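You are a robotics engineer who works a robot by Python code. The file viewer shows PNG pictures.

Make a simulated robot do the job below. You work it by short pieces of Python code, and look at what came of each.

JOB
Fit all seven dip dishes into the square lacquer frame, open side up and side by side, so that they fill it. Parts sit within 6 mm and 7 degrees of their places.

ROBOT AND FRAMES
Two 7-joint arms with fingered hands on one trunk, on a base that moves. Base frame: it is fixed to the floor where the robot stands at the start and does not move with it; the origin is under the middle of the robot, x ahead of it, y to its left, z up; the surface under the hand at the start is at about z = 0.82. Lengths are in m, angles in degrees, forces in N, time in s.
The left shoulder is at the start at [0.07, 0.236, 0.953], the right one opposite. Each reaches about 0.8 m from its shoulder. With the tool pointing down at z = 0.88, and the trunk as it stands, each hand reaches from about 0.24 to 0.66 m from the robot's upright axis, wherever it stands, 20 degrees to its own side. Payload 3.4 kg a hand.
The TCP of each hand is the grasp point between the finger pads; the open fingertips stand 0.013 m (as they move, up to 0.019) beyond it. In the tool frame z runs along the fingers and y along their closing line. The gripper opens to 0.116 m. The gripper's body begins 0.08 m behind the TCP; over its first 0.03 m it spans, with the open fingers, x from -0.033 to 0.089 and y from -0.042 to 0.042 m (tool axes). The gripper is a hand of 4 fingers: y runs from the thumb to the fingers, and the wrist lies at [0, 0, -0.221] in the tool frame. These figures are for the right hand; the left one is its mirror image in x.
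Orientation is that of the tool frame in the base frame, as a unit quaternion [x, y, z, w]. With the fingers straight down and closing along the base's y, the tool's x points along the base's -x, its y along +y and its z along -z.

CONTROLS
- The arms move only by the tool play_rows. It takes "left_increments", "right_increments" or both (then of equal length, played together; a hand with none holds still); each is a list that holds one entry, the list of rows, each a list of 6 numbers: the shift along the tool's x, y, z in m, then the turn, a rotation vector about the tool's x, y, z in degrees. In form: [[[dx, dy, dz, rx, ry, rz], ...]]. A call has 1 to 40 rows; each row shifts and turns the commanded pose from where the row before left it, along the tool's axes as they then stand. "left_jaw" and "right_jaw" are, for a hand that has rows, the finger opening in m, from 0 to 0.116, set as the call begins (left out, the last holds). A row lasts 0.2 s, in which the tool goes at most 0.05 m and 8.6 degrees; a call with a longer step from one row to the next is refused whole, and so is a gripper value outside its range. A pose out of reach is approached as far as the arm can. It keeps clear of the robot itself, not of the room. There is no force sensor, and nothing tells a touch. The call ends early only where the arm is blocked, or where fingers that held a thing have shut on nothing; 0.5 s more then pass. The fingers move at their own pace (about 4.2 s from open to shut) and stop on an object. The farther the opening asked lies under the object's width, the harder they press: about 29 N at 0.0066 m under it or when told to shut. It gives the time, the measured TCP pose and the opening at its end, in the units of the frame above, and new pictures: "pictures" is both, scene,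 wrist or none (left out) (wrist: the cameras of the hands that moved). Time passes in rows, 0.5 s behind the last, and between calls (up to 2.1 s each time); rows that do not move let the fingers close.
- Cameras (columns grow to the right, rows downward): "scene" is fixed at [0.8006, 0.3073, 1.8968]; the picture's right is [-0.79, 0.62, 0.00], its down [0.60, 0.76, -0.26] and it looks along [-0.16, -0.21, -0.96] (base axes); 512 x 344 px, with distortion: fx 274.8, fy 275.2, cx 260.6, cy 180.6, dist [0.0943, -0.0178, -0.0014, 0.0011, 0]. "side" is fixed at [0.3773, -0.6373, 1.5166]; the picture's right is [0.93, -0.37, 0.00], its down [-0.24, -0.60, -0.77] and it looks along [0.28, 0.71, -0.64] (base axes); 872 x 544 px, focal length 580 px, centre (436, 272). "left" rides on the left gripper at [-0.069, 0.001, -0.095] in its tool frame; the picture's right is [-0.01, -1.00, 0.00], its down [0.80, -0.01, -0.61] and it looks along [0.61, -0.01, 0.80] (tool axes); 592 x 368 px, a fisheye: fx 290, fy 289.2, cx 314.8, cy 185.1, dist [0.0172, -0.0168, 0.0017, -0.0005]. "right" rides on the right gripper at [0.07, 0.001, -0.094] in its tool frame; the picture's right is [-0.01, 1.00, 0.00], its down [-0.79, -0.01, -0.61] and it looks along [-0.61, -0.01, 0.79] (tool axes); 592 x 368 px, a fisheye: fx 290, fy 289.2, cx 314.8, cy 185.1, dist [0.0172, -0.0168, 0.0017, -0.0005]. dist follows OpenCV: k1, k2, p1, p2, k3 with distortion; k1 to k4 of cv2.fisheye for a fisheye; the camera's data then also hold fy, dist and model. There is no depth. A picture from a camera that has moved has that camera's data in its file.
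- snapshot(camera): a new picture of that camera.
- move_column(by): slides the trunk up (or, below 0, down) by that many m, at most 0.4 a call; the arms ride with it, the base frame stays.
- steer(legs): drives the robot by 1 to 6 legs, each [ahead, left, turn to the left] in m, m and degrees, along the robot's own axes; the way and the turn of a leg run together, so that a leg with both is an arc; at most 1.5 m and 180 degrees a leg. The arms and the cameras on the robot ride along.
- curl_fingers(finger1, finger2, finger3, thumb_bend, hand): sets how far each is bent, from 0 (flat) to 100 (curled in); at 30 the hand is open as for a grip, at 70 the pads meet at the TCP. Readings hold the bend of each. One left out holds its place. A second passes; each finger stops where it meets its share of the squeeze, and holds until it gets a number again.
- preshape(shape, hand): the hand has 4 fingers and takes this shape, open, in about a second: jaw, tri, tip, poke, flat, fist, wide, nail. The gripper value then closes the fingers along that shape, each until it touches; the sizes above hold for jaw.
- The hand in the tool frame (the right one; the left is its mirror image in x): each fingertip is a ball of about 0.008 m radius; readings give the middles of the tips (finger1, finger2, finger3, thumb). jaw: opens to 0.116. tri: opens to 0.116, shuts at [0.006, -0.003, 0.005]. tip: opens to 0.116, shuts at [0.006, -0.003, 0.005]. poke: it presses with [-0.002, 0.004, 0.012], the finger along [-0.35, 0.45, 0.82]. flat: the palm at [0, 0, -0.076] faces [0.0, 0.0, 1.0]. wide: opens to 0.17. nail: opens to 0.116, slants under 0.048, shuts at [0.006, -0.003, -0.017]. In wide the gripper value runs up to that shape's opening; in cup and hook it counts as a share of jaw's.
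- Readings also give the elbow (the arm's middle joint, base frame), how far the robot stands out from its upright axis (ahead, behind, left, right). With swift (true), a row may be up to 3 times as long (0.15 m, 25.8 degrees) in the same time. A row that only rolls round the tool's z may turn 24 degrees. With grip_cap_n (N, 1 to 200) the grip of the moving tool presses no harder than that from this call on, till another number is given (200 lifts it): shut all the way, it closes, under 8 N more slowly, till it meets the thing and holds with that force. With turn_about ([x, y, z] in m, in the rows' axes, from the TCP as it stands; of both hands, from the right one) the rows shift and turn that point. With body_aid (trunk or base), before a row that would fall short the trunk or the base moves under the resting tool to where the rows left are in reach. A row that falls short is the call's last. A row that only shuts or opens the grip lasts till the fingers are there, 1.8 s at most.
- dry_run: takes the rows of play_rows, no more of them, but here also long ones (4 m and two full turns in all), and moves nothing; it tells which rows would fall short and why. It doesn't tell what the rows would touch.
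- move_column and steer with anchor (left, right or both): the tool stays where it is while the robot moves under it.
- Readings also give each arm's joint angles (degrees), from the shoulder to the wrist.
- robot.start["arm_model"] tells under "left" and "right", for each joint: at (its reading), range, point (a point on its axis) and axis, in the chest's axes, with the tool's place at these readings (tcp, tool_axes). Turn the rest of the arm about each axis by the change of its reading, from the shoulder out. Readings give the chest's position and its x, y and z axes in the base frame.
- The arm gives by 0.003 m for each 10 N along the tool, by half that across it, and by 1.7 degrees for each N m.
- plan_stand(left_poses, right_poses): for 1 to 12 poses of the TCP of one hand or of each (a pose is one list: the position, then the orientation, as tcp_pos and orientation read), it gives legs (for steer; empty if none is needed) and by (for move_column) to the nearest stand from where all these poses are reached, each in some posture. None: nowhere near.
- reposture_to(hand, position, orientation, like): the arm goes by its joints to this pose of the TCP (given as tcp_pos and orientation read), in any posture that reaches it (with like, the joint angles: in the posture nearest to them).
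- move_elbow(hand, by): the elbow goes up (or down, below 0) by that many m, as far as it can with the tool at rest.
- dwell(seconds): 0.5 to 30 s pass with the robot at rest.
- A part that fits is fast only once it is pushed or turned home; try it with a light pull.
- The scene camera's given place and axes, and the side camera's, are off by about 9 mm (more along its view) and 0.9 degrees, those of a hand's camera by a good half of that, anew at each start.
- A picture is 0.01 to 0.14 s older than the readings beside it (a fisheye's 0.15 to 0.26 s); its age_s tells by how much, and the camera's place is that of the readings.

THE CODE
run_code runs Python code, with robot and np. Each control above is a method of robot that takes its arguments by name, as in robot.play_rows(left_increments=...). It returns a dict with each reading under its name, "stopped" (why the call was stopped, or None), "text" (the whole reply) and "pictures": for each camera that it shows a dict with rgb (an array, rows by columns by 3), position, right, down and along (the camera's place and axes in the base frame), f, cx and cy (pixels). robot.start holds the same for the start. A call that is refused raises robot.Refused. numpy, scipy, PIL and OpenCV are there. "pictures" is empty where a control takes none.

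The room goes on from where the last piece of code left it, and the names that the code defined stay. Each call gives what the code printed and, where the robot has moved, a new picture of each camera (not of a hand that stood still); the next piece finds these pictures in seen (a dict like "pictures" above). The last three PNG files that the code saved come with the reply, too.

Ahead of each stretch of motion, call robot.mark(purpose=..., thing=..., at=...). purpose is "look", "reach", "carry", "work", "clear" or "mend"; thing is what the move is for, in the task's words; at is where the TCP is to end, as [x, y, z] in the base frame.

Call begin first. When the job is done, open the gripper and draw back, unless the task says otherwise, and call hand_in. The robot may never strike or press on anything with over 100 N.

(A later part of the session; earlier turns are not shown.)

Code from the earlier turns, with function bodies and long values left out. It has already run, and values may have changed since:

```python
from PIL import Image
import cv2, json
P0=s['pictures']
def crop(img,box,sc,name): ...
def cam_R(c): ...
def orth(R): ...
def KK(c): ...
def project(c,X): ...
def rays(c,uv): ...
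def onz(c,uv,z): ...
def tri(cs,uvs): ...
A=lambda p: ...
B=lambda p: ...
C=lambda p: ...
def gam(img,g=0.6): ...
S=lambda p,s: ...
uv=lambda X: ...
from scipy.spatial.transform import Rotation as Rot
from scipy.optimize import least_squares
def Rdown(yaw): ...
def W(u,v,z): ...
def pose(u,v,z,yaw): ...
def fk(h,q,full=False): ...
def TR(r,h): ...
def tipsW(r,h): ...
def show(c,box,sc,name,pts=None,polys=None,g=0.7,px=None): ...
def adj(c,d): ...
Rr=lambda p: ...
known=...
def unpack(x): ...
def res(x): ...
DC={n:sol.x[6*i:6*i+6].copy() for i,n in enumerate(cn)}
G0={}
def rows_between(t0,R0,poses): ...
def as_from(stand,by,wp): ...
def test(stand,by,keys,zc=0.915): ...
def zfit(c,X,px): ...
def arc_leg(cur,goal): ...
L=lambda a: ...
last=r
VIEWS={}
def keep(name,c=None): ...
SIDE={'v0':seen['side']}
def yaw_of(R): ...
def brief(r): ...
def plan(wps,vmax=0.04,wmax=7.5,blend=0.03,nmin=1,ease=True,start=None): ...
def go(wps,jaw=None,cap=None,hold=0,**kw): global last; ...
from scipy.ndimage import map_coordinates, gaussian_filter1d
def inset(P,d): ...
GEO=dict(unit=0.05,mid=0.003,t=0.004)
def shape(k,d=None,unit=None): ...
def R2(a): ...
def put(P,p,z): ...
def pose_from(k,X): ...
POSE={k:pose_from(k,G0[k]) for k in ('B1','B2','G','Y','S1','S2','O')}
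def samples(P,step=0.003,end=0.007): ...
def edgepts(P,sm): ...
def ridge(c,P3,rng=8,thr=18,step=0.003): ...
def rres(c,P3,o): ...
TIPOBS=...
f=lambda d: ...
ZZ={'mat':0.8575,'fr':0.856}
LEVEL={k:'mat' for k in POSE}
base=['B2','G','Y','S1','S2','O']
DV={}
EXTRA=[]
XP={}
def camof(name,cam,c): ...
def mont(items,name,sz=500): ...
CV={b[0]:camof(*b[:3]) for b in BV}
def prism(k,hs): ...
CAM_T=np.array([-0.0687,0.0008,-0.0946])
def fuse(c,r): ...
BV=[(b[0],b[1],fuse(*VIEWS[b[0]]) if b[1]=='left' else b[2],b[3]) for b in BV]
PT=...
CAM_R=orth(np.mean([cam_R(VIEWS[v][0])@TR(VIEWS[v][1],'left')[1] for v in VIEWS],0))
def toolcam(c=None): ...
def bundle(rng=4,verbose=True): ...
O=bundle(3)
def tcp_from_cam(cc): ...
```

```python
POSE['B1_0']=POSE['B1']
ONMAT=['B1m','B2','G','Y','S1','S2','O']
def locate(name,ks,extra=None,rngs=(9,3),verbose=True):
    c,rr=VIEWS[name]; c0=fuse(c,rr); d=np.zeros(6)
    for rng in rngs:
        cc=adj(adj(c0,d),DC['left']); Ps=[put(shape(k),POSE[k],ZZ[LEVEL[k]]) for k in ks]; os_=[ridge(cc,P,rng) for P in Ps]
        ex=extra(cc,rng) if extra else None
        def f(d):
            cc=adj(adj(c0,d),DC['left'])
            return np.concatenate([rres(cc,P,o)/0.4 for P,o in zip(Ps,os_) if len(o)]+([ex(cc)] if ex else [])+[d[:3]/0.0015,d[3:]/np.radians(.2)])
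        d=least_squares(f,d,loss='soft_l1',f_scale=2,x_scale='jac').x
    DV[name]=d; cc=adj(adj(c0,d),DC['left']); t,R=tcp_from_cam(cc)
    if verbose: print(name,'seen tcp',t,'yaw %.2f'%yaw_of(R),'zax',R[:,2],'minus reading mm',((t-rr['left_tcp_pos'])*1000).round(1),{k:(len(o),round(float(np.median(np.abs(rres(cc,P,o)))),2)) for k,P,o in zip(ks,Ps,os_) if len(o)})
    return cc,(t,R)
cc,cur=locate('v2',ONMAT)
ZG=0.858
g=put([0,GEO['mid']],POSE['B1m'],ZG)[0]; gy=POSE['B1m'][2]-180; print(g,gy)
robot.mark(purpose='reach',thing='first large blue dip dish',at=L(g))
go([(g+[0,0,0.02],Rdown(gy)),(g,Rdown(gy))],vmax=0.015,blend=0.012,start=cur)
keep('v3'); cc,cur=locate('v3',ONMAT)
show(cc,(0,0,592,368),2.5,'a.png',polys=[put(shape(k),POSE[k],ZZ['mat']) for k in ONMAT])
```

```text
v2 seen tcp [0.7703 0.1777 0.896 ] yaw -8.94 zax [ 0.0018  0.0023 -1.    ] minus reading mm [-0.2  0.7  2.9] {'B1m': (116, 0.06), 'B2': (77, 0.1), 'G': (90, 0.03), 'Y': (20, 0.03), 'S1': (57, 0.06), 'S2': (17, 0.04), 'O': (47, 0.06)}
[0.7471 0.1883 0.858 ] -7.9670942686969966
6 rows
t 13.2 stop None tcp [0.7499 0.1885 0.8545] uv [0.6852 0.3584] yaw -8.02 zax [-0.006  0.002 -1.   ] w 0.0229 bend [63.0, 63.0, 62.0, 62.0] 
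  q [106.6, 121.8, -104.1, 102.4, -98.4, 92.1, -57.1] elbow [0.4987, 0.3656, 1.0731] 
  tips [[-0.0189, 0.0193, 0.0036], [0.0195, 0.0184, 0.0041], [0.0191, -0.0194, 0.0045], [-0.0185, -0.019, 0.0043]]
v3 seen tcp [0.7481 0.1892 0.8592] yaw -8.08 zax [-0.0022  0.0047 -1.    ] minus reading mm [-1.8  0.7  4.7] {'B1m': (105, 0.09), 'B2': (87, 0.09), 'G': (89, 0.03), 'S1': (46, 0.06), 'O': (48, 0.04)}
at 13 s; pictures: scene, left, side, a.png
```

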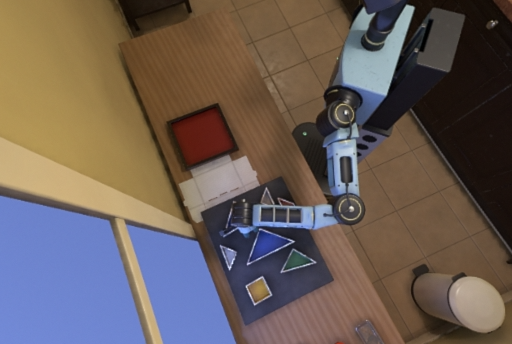

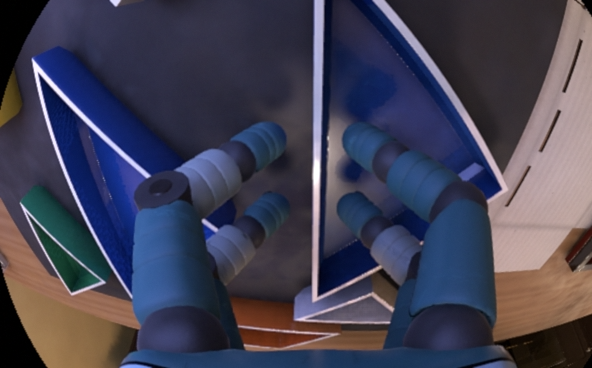

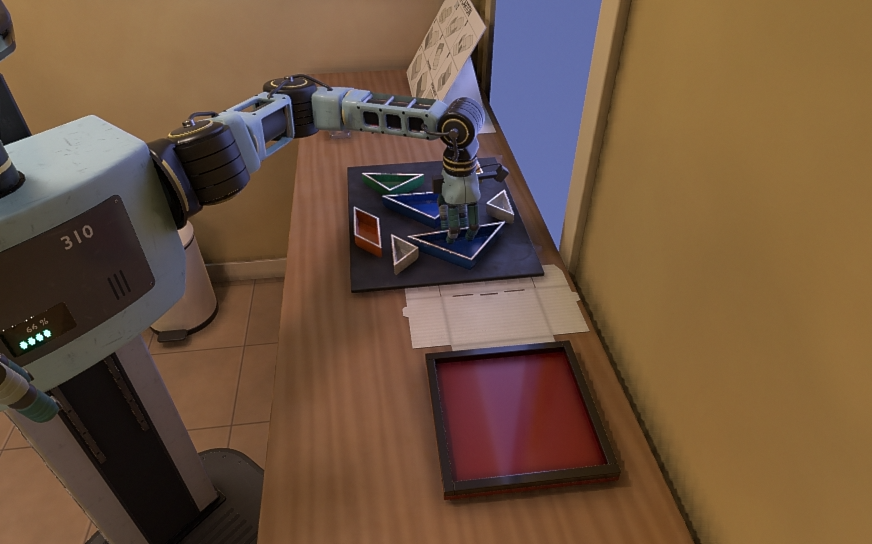

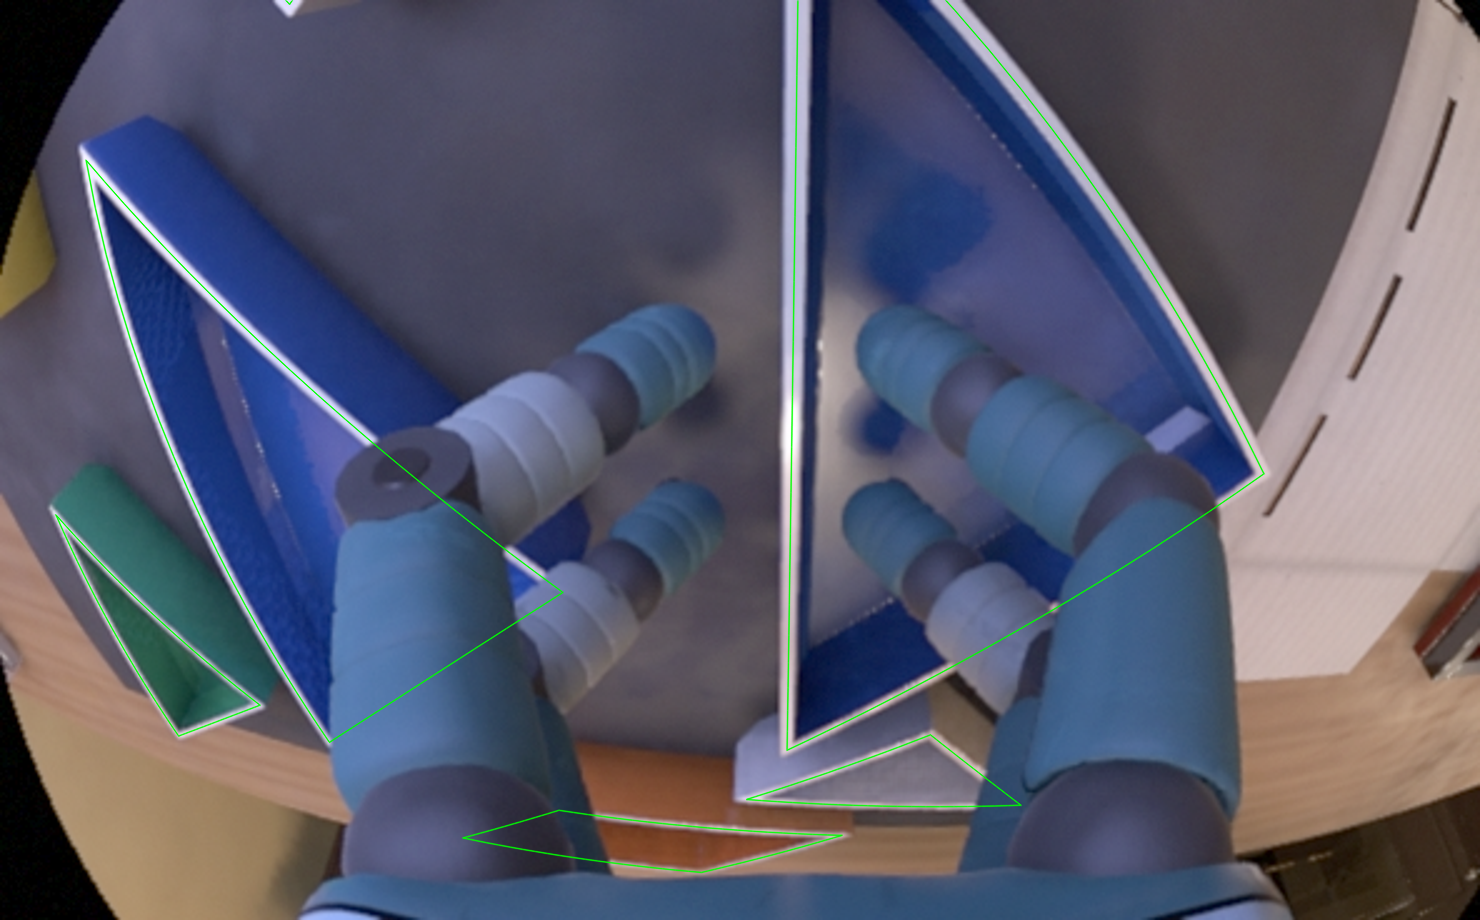

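```python
SIDE['v3']=seen['side']
BV.append(('v3','left',fuse(*VIEWS['v3']),list(ONMAT)))
O=bundle(3)
def cmp():
  for b in BV:
    if b[1]!='left': continue
    t,R=tcp_from_cam(camof(*b[:3])); c,rr=VIEWS[b[0]]; tf,Rf=fk('left',rr['left_joint angles']); Rr_=TR(rr,'left')[1]
    print(b[0],t,'read',((rr['left_tcp_pos']-t)*1e3).round(1),'camread',((c['position']-Rr_@CAM_T-t)*1e3).round(1),'fk',((np.array(rr['chest position'])+np.array(rr['chest axes']).T@tf-t)*1e3).round(1),'rot',np.degrees(Rot.from_matrix(Rr_@R.T).as_rotvec()).round(2))
cmp()
cs_=adj(SIDE['v3'],DC['side']); t,R=tcp_from_cam(camof(*BV[-1][:3]))
it=[]
for v,box in (('v0',(255,270,325,340)),('v1',(445,170,515,240)),('v3',(425,195,495,265))):
    b=[b for b in BV if b[0]==v][0]; t,R=tcp_from_cam(camof(*b[:3])); T=t+np.array(VIEWS[v][1]['left_fingertips'])@R.T; c=adj(SIDE[v],DC['side'])
    circ=[[p+0.008*(np.cos(a)*c['right']+np.sin(a)*c['down']) for a in np.linspace(0,6.28,20)] for p in T]
    it.append((c,box,dict(g=.55,polys=circ)))
mont(it+[(a,b,dict(g=.55)) for a,b,_ in it],'a.png')
```

```text
cost 270.69579033232174 2018
DC left [ 0.61 -2.86 -5.22  0.27 -0.06  0.06] +- [0.33 0.51 0.49 0.09 0.11 0.12]
DC side [-3.15 -0.99 11.23  0.33 -0.03 -0.21] +- [1.42 0.95 1.9  0.04 0.09 0.08]
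DC scene [ 6.25  1.67  9.9  -0.3  -1.09 -0.69] +- [4.79 4.39 2.06 0.25 0.26 0.13]
DV v0 [ 0.32 -1.51 -0.17  0.32 -0.04 -0.14] +- 
DV v1 [-0.74 -1.35  1.18  0.06 -0.06  0.07] +- 
DV v2 [-0.1   1.09 -2.05 -0.22  0.09  0.01] +- 
DV v3 [-0.7   3.12 -2.12 -0.06  0.09  0.07] +- 
POSE B1 [0.77526, 0.17692, 170.71003] +- [0.00089, 0.0007, 0.12812]
POSE B1m [0.74791, 0.19077, 171.95767] +- [0.00089, 0.00068, 0.12218]
POSE B2 [0.7451, 0.33086, 165.92564] +- [0.00109, 0.00084, 0.12309]
POSE G [0.70039, 0.42991, 155.90126] +- [0.00122, 0.00097, 0.14086]
POSE O [0.60883, 0.23218, 75.37828] +- [0.00087, 0.00069, 0.16605]
POSE S1 [0.61302, 0.17587, -105.19591] +- [0.00078, 0.00061, 0.17352]
POSE S2 [0.8836, 0.23518, 74.47844] +- [0.00109, 0.00086, 0.17425]
POSE Y [0.84915, 0.36267, -11.64488] +- [0.00124, 0.00097, 0.24451]
ZZ mat [0.85939] +- [0.00083]
ZZ fr [0.856] +- [0.02]
GEO unit [0.04964] +- [0.00012]
GEO mid [0.00267] +- [6e-05]
XP matc [0.52015, 0.12908, 0.82975] +- [0.00085, 0.0007, 0.00097]
XP frc [0.58345, -0.06762, 0.84164] +- [0.00066, 0.00068, 0.00093]
XP fri [0.5921, -0.08302, 0.84197] +- [0.00067, 0.00069, 0.00095]
v0 324 mad 0.05; v1 324 mad 0.04; v2 321 mad 0.05; s0 314 mad 0.05; s2 65 mad 0.06; c0 285 mad 0.06; v3 281 mad 0.05; 
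v0 [ 0.4532 -0.1366  1.0988] read [0.5 1.1 0.9] camread [-0.7  1.   0.2] fk [-1.6  1.5  2.3] rot [-0.13 -0.21  0.04]
v1 [0.7275 0.0715 0.9843] read [-0.  -1.   1.9] camread [-0.7 -0.3  1.3] fk [-0.4 -0.5  2.3] rot [-0.01 -0.15  0.07]
v2 [0.7707 0.1776 0.895 ] read [-0.2 -0.6 -1.9] camread [-1.1  0.1 -2.3] fk [ 0.3  0.5 -0.8] rot [-0.1   0.17  0.  ]
v3 [0.7486 0.1891 0.8582] read [ 1.3 -0.6 -3.7] camread [ 0.2 -1.6 -3.1] fk [ 0.4 -1.6 -1.9] rot [-0.1   0.17  0.07]
at 13 s; pictures: a.png
```

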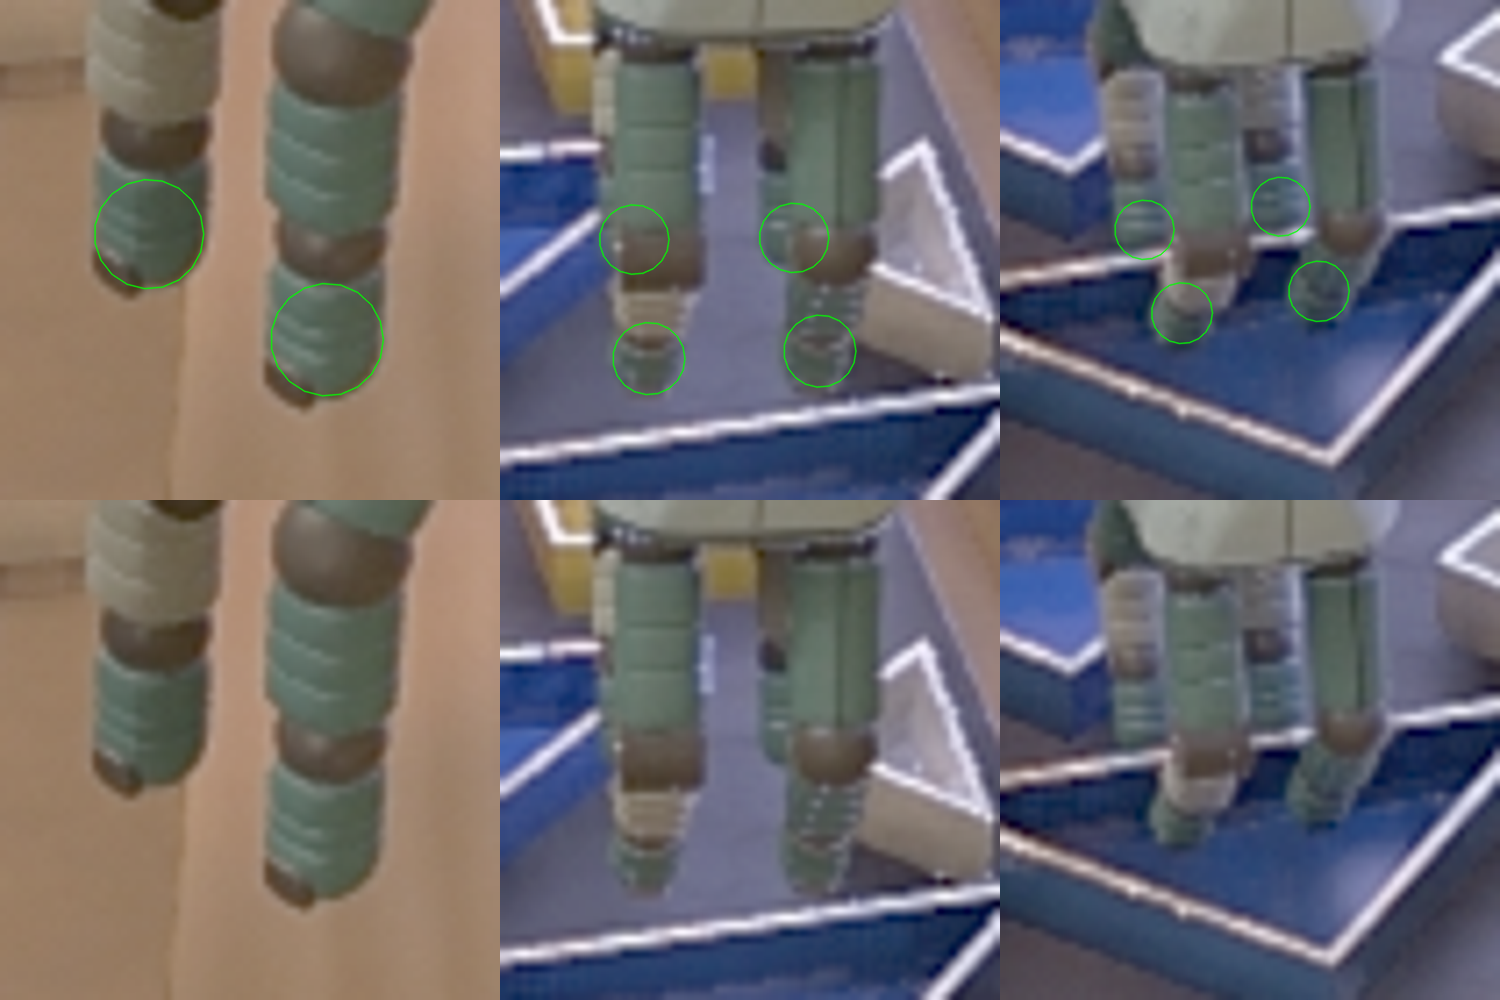

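```python
def grip(w,cap=None,n=1):
    global last
    a=dict(left_increments=[[[0.]*6]*n],left_jaw=w)
    if cap: a['grip_cap_n']=cap
    last=robot.play_rows(**a); brief(last)
cc,cur=locate('v3',ONMAT)
grip(0.0,n=2)
keep('v4'); ONMAT.remove('B1m'); cc,cur=locate('v4',ONMAT)
robot.mark(purpose='carry',thing='first large blue dip dish',at=L(W(0.792,-0.046,0.859)))
go([(cur[0]+[0,0,0.05],Rdown(gy))],vmax=0.015,start=cur)
keep('v5'); cc,cur=locate('v5',ONMAT)
show(VIEWS['v4'][0],(0,0,592,368),2.5,'a.png'); show(cc,(0,0,592,368),2.5,'b.png')
show(robot.snapshot(camera='side')['pictures']['side'],(380,150,540,290),7,'c.png')
```

```text
v3 seen tcp [0.7486 0.1891 0.8582] yaw -8.09 zax [-0.0029  0.0042 -1.    ] minus reading mm [-1.3  0.6  3.7] {'B1m': (105, 0.09), 'B2': (87, 0.06), 'G': (89, 0.03), 'S1': (46, 0.07), 'O': (48, 0.05)}
t 14.9 stop None tcp [0.75   0.1884 0.8541] uv [0.6853 0.3583] yaw -8.02 zax [-0.006  0.002 -1.   ] w 0.0004 bend [70.0, 70.0, 71.0, 73.0] 
  q [106.6, 121.8, -104.1, 102.4, -98.4, 92.1, -57.1] elbow [0.4987, 0.3656, 1.0731] 
  tips [[-0.0181, 0.0062, 0.0035], [0.0188, 0.0071, 0.0039], [0.0194, -0.0063, 0.0054], [-0.0188, -0.0063, 0.0024]]
v4 seen tcp [0.7493 0.1887 0.8558] yaw -8.03 zax [-0.0024  0.0027 -1.    ] minus reading mm [-0.7  0.3  1.7] {'B2': (93, 0.05), 'G': (89, 0.03), 'S1': (34, 0.07), 'O': (39, 0.08)}
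6 rows
t 16.7 stop None tcp [0.7493 0.1878 0.9067] uv [0.6848 0.3575] yaw -7.80 zax [-0.002 -0.002 -1.   ] w 0.0005 bend [70.0, 70.0, 71.0, 73.0] 
  q [107.3, 121.1, -95.7, 102.8, -96.5, 100.8, -56.7] elbow [0.5018, 0.3629, 1.077] 
  tips [[-0.0181, 0.0062, 0.0035], [0.0188, 0.0071, 0.0039], [0.0192, -0.0075, 0.0047], [-0.0188, -0.0063, 0.0024]]
v5 seen tcp [0.7487 0.1887 0.9072] yaw -8.02 zax [-0.0021  0.0035 -1.    ] minus reading mm [-0.6  0.9  0.5] {'B2': (93, 0.06), 'G': (90, 0.04), 'Y': (13, 0.05), 'S1': (2, 1.29), 'O': (35, 0.06)}
at 17 s; pictures: scene, left, side, a.png, b.png, c.png
```

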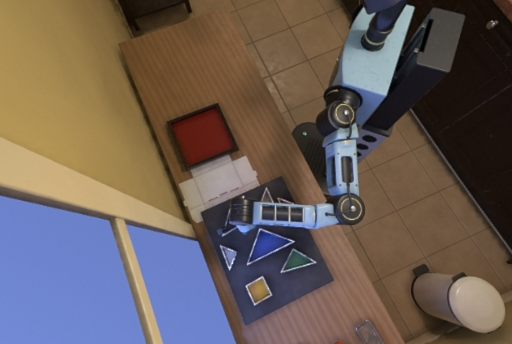

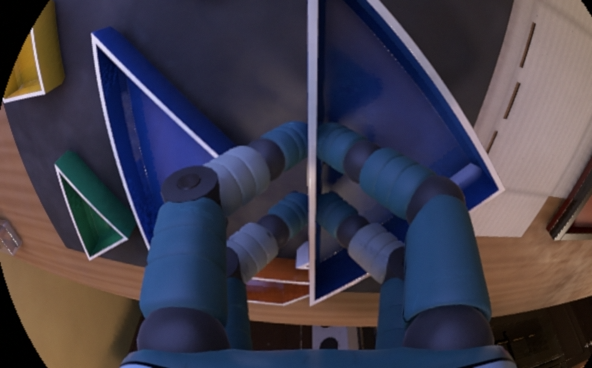

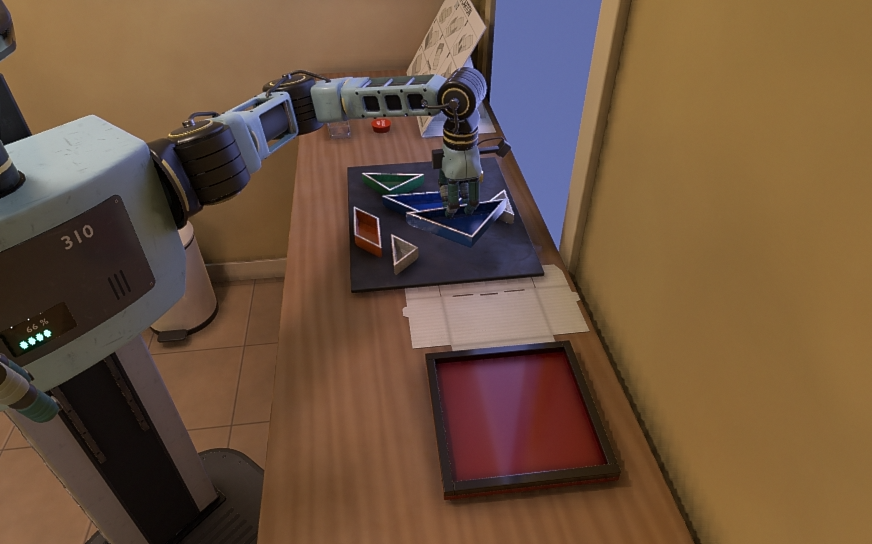

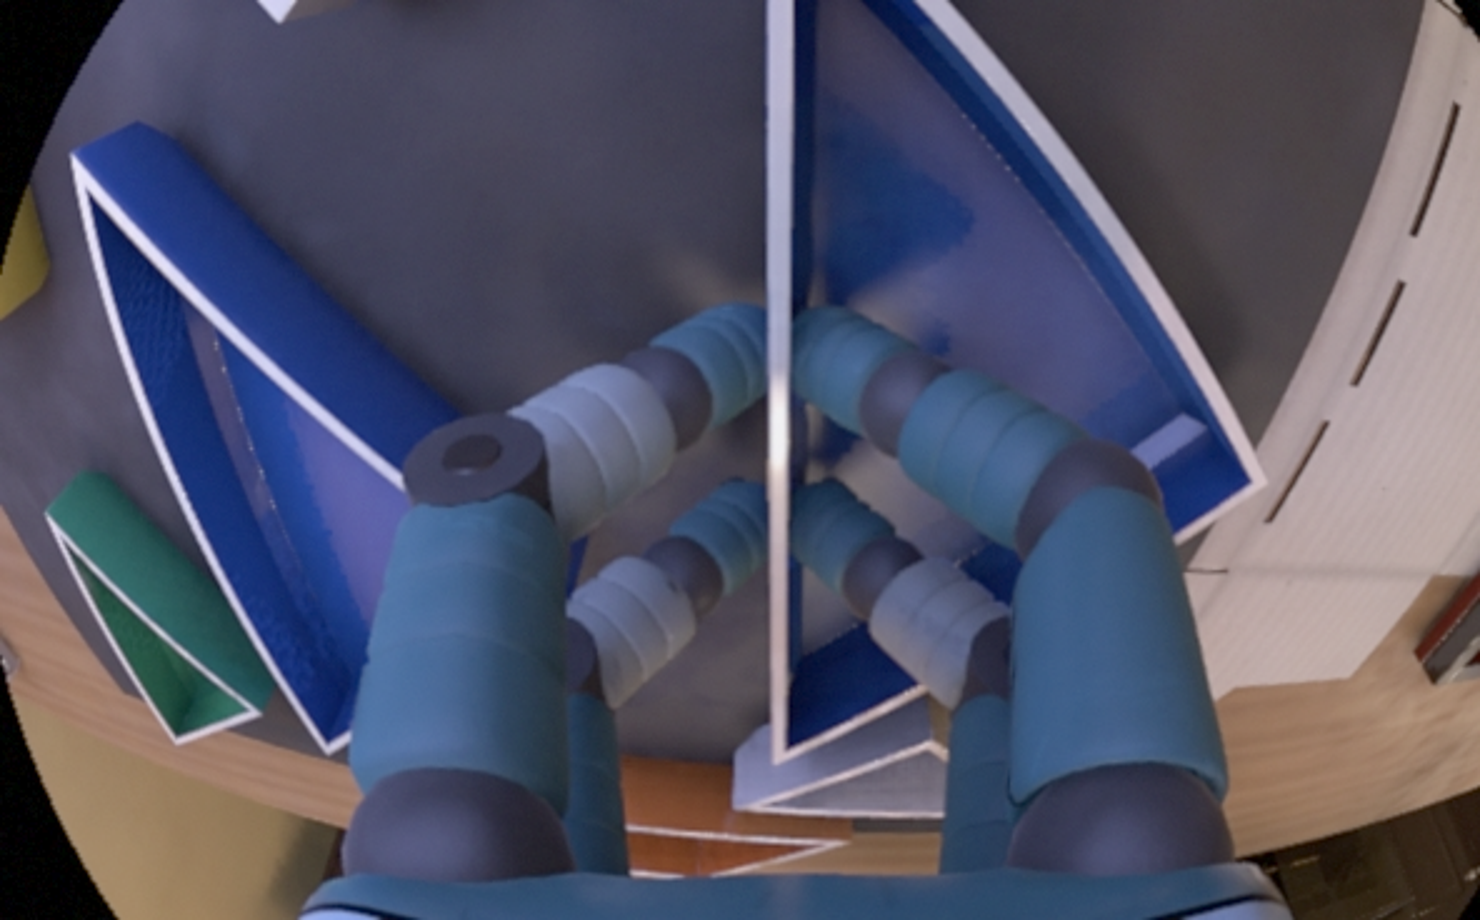

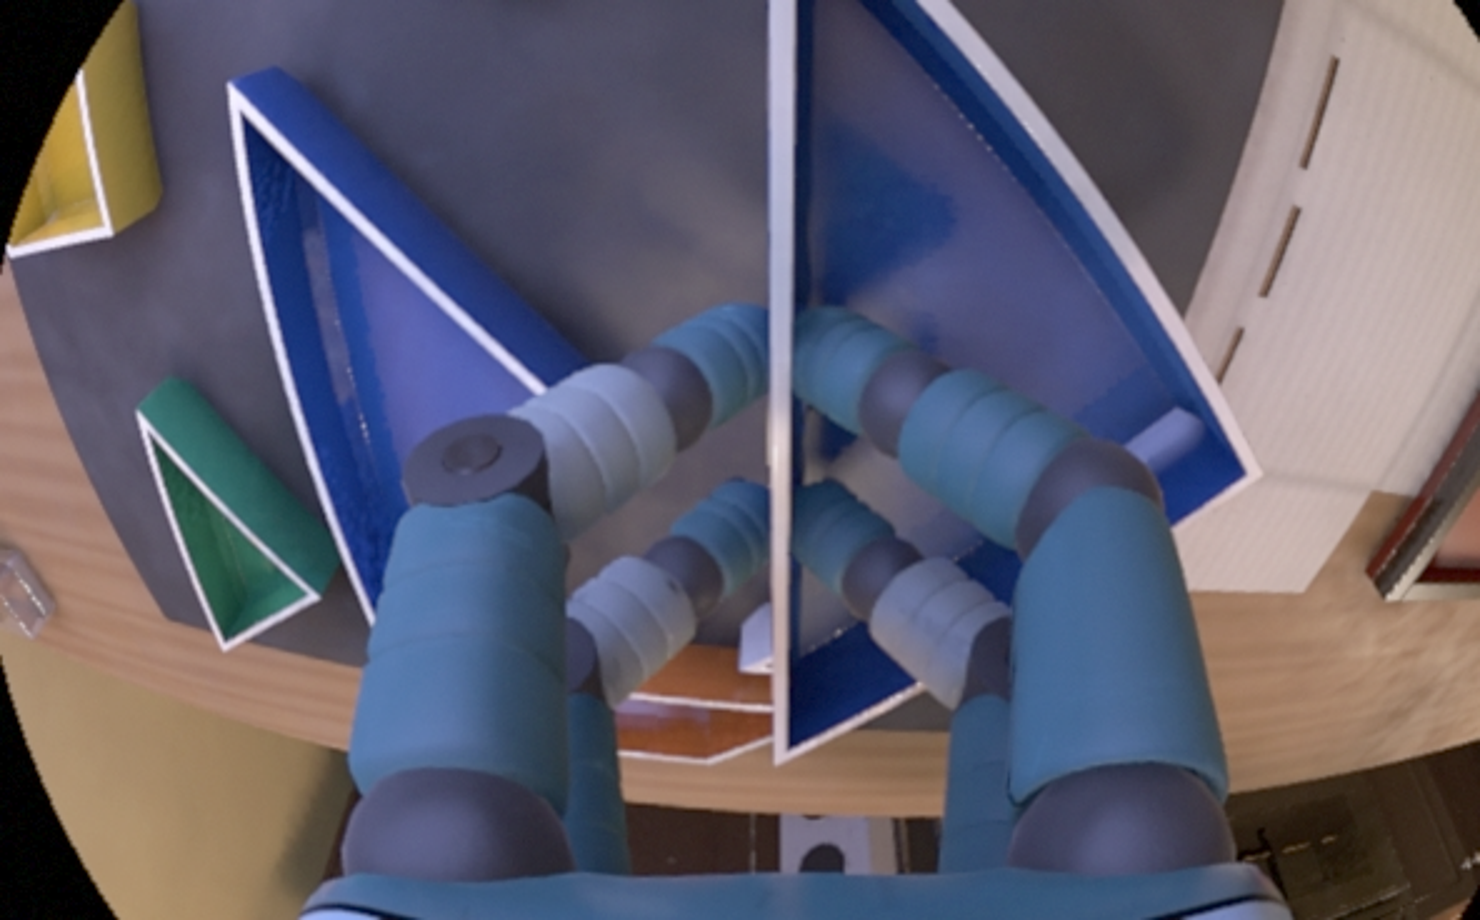

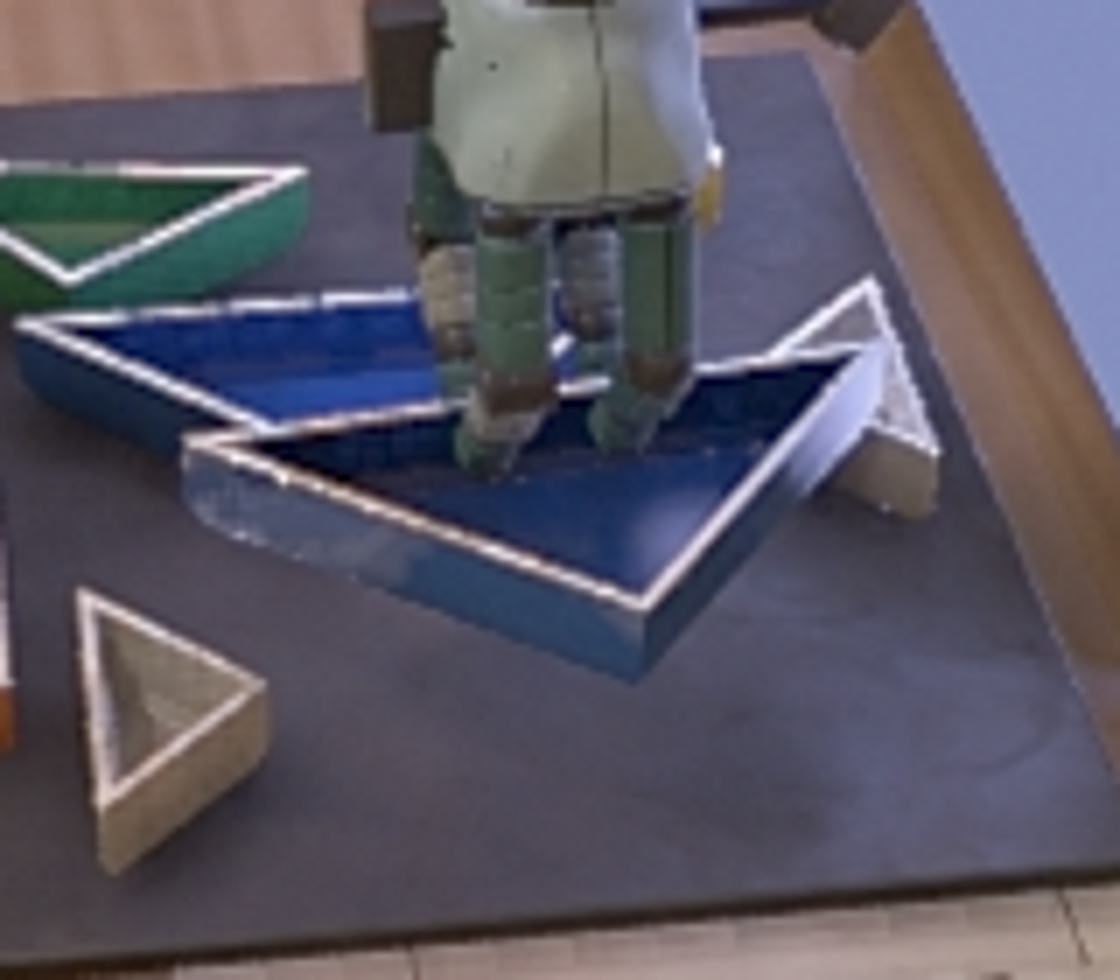

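```python
def keep(name):
    global last
    r_=robot.snapshot(camera='left'); c=r_['pictures']['left']
    if 'left_tcp_pos' in r_: last=r_
    VIEWS[name]=(c,{k:v for k,v in last.items() if k!='pictures'}); return c
r_=robot.snapshot(camera='left'); print(r_['text'])
keep('v5b'); cc,cur=locate('v5b',ONMAT)
def held_pts(k,h,d=None,dz=0):
    P=shape(k,d); return np.c_[P,np.full(len(P),-dz)]@h[1].T+h[0]
def fit_held(name,k,h0,rngs=(9,3)):
    c=toolcam(VIEWS[name][0]); x=np.zeros(6); H=lambda x:(h0[0]+x[:3],h0[1]@Rot.from_rotvec(x[3:]).as_matrix())
    for rng in rngs:
        o=ridge(c,held_pts(k,H(x)),rng,step=0.002)
        so=least_squares(lambda x:np.r_[rres(c,held_pts(k,H(x)),o)/.4,x[:3]/.003,x[3:]/np.radians(3)],x,loss='soft_l1',f_scale=1,x_scale='jac'); x=so.x
    h=H(x); sd=np.sqrt(np.diag(np.linalg.inv(so.jac.T@so.jac)))
    print(name,k,'in hand mm',(h[0]*1e3).round(1),'x axis',h[1][:,0].round(4),'up',h[1][:,2].round(4),'n',np.bincount(o[:,0].astype(int)),'mad %.2f'%np.median(np.abs(rres(c,held_pts(k,h),o))),'sd',(sd*np.r_[[1e3]*3,[57.3]*3]).round(2))
    return h
def h_from(k,cur):
    t,R=cur; return (R.T@(np.r_[POSE[k][:2],ZZ[LEVEL[k]]]-t),R.T@Rot.from_euler('z',POSE[k][2],degrees=True).as_matrix())
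h0=h_from('B1m',locate('v4',ONMAT)[1])
for v in ('v4','v5','v5b'): H=fit_held(v,'B1m',h0)
```

```text
taken
v5b seen tcp [0.7487 0.1887 0.9071] yaw -8.02 zax [-0.0021  0.0036 -1.    ] minus reading mm [-0.6  0.9  0.4] {'B2': (93, 0.05), 'G': (90, 0.03), 'Y': (13, 0.05), 'S1': (2, 1.26), 'O': (35, 0.06)}
v4 seen tcp [0.7493 0.1887 0.8558] yaw -8.03 zax [-0.0024  0.0027 -1.    ] minus reading mm [-0.7  0.3  1.7] {'B2': (93, 0.05), 'G': (89, 0.03), 'S1': (34, 0.07), 'O': (39, 0.08)}
v4 B1m in hand mm [ 1.2  3.7 -3.4] x axis [ 1.     -0.0015 -0.0006] up [-0.0006  0.0057 -1.    ] n [79 27 49] mad 0.04 sd [0.09 0.02 0.43 0.28 0.29 0.02]
v5 B1m in hand mm [ 1.5  3.4 -4.6] x axis [ 0.9999 -0.0024  0.0125] up [ 0.0124 -0.0364 -0.9993] n [75 21 49] mad 0.10 sd [0.11 0.02 0.49 0.32 0.35 0.03]
v5b B1m in hand mm [ 1.5  3.4 -4.6] x axis [ 0.9999 -0.0024  0.0115] up [ 0.0114 -0.0372 -0.9992] n [75 20 49] mad 0.10 sd [0.16 0.02 0.53 0.37 0.43 0.03]
at 17 s; pictures: none, as the robot has not moved
```

```python
XP['fr']=np.r_[G0['frame'].mean(0)[:2],-14.8,0.8417,0.1015,0.1135]
SQ=np.array([(1,-1),(1,1),(-1,1),(-1,-1.)])
def frame_polys(p=None):
    p=XP['fr'] if p is None else p
    return [put(SQ*p[5],p,p[3]),put(SQ*p[4],p,p[3]),put(SQ*p[4],p,p[3]-0.012),put(SQ*p[5],p,p[3]-0.020)]
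def finger_mask(c,r):
    m=np.zeros(c['rgb'].shape[:2],np.uint8); tc=toolcam()
    for T in np.array(r['left_fingertips']):
        sg=np.sign(T[1]) or 1; a=abs(T[1]); x=0.019*np.sign(T[0])
        ch=np.array([[x,T[1],0.005],[x,sg*np.interp(a,[.006,.019,.066],[.037,.046,.061]),-0.033],[x,sg*0.032,-0.076],[x,sg*.032,-.09]])
        for p,q,rad in zip(ch[:-1],ch[1:],(.0115,.013,.014)):
            for X in np.linspace(p,q,10):
                u_=project(tc,X)[0]; cv2.circle(m,(int(u_[0]),int(u_[1])),int(290*np.arcsin(min(.9,rad/np.linalg.norm(X-tc['position']))))+2,1,-1)
    m[345:]=1
    return m
def solid_mask(c,solids,m=None):
    m=np.zeros(c['rgb'].shape[:2],np.uint8) if m is None else m.copy(); m2=np.zeros_like(m)
    for top,bot in solids:
        for a in np.linspace(0,1,8):
            P=top*(1-a)+bot*a; Q=np.concatenate([np.linspace(P[i],P[(i+1)%len(P)],15) for i in range(len(P))]); cv2.fillPoly(m2,[np.round(project(c,Q)).astype(np.int32)],1)
    return m|cv2.dilate(m2,np.ones((7,7),np.uint8))
def frame_obs(c,rng,mask=None,step=0.005):
    img=gam(c['rgb'],.7).astype(float); Hh,Wd=img.shape[:2]; out=[]
    for li,P in enumerate(frame_polys()):
        sm=samples(P,step,0.008); X,e=edgepts(P,sm); nout=np.cross(e,[0,0,1.]); side=((c['position']-X)*nout).sum(1)
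        vis=[side<-0.002,np.ones(len(X),bool),side<-0.02,side>0.02][li]
        p=project(c,X); d=project(c,X+e*1e-4)-p; d/=np.linalg.norm(d,axis=1)[:,None]; n=np.c_[-d[:,1],d[:,0]]; o=[]
        for j in np.where(vis&((X-c['position'])@c['along']>.01))[0]:
            if not(6<p[j,0]<Wd-7 and 6<p[j,1]<Hh-7): continue
            if c.get('model')=='fisheye' and np.hypot(p[j,0]-c['cx'],p[j,1]-c['cy'])>303: continue
            if mask is not None and mask[int(p[j,1]),int(p[j,0])]: continue
            ts=np.arange(-rng-2,rng+2,.1)
            pr=np.array([np.mean([map_coordinates(img[:,:,ch],[p[j,1]+ts*n[j,1]+k*d[j,1],p[j,0]+ts*n[j,0]+k*d[j,0]],order=1,mode='nearest') for k in (-1.5,-.5,.5,1.5)],0) for ch in range(3)])
            g=np.linalg.norm(gaussian_filter1d(pr,6,order=1,axis=1),axis=0)*10
            a=20+np.argmax(g[20:-20])
            if g[a]>10 and 20<a<len(g)-21: o.append(np.r_[sm[j],p[j]+n[j]*ts[a],n[j],0,0])
        out.append(np.array(o).reshape(-1,8))
    return out
def frame_res(c,fo,p=None): return np.concatenate([np.zeros(0)]+[rres(c,P,o) for P,o in zip(frame_polys(p),fo) if len(o)])
cs_=adj(SIDE['v0'],DC['side']); z0=XP['fr'][3]
for rng in (3,1.5):
    fo=frame_obs(cs_,rng); so=least_squares(lambda p:np.r_[frame_res(cs_,fo,p)/.4,(p[3]-z0)/1e-5],XP['fr'],loss='soft_l1',x_scale='jac'); XP['fr']=so.x
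print(XP['fr'],uv(XP['fr'][:3]),frame_polys()[0][2],XP['frc'])
show(cs_,(410,330,630,510),6,'a.png',polys=frame_polys()[:2],px=np.concatenate(fo)[:,2:4])
```

```text
[  0.6631  -0.2063 -15.1838   0.8417   0.1022   0.1128] [[ 0.6929 -0.0458]] [ 0.5838 -0.0679  0.8417] [ 0.5835 -0.0676  0.8416]
at 17 s; pictures: a.png
```

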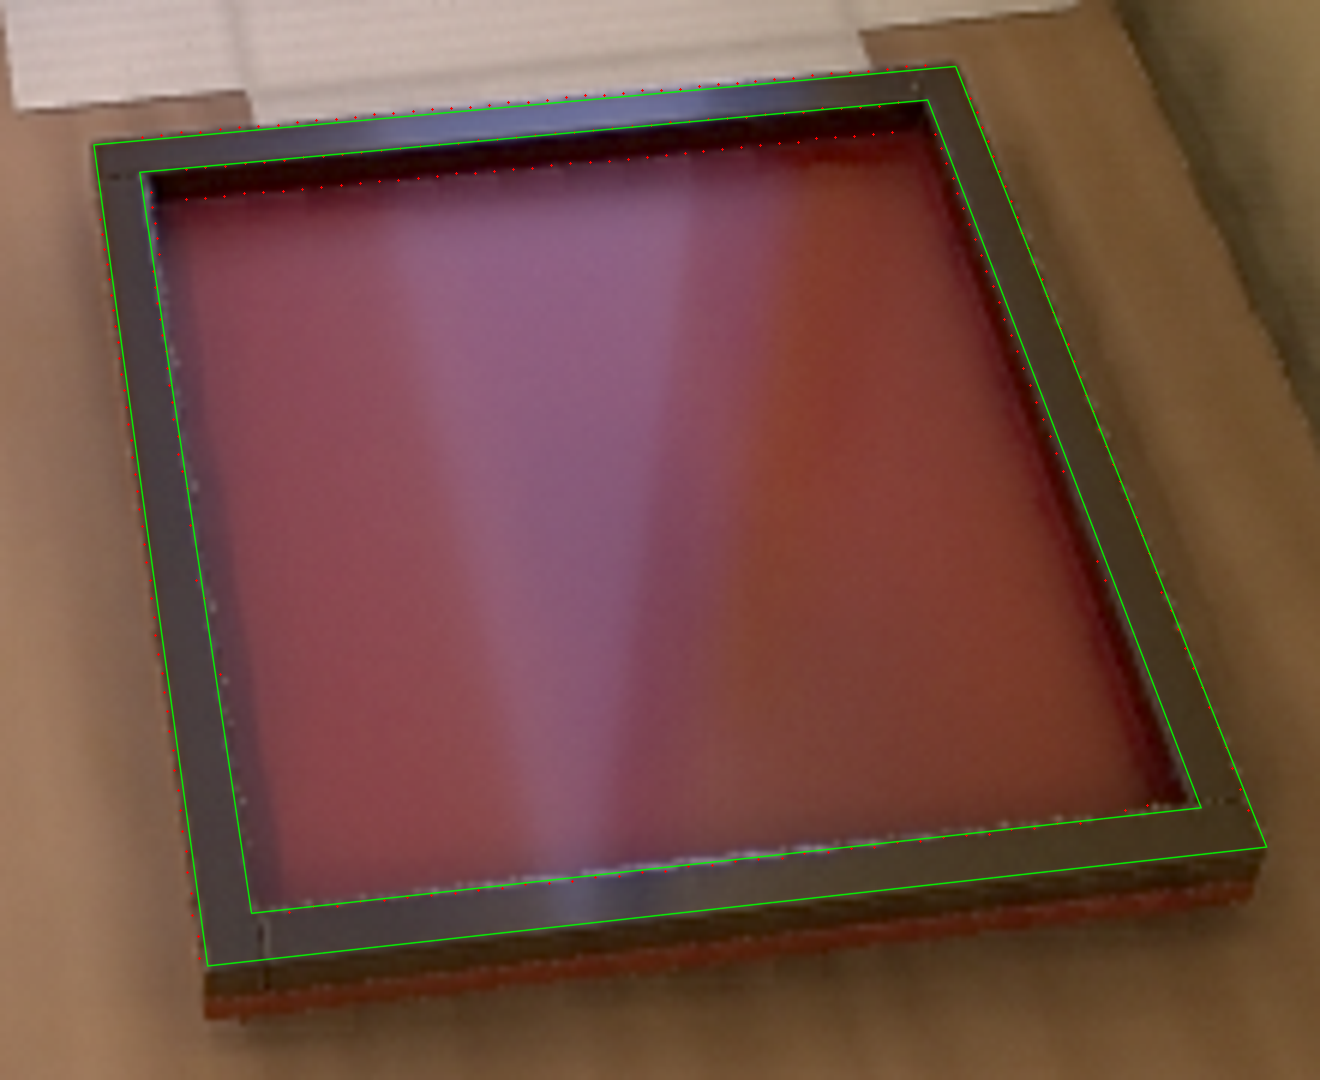

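```python
SLOT={'T':(2,0,90,1.3,.3),'L':(0,2,180,.3,1.3),'R':(1,-2,0,.9,-1.3),'C':(-1,0,-90,-.3,.3),'O':(-1,0,90,-1.2,.7),'G':(-1,-1,135,-.8,-.8)}
def slot(n):
    a=SLOT[n]; p=XP['fr']; return np.r_[p[:2]+R2(p[2])@(np.array(a[:2])*GEO['unit']+np.array(a[3:])*1e-3),p[2]+a[2]]
def tcp_for(H,p,zrim):
    R=Rot.from_euler('z',p[2],degrees=True).as_matrix()@H[1].T; return np.r_[p[:2],zrim]-R@H[0],R
ZZ['fr']=XP['fr'][3]-0.012+0.0296
tg,Rg=tcp_for(H,slot('T'),ZZ['fr']); print(tg,uv(tg),yaw_of(Rg),Rg[:,2])
robot.mark(purpose='carry',thing='first large blue dip dish',at=L(tg))
mid=np.r_[cur[0][:2]*.25+tg[:2]*.75,0.915]
go([(mid,Rdown(-92)),(tg+[0,0,0.03],Rg)],vmax=0.035,wmax=7,blend=0.08,start=cur,hold=1)
keep('v6'); cc=camof('v6','left',fuse(*VIEWS['v6']))
show(cc,(0,0,592,368),2.5,'a.png',polys=frame_polys()[:3])
```

```text
[ 0.7564 -0.2328  0.8548] [[ 0.7899 -0.0497]] -105.3454815490121 [-0.0328  0.0209 -0.9992]
19 rows
t 21.6 stop None tcp [ 0.7604 -0.2339  0.8862] uv [ 0.794  -0.0499] yaw -104.80 zax [-0.033  0.013 -0.999] w 0.0007 bend [70.0, 71.0, 71.0, 73.0] 
  q [93.8, 38.0, -100.7, 39.3, -80.4, 88.3, -134.6] elbow [0.5889, 0.017, 1.1201] 
  tips [[-0.0181, 0.0062, 0.0035], [0.0188, 0.0071, 0.0039], [0.0194, -0.0071, 0.0044], [-0.0188, -0.0063, 0.0024]]
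at 22 s; pictures: scene, left, side, a.png
```

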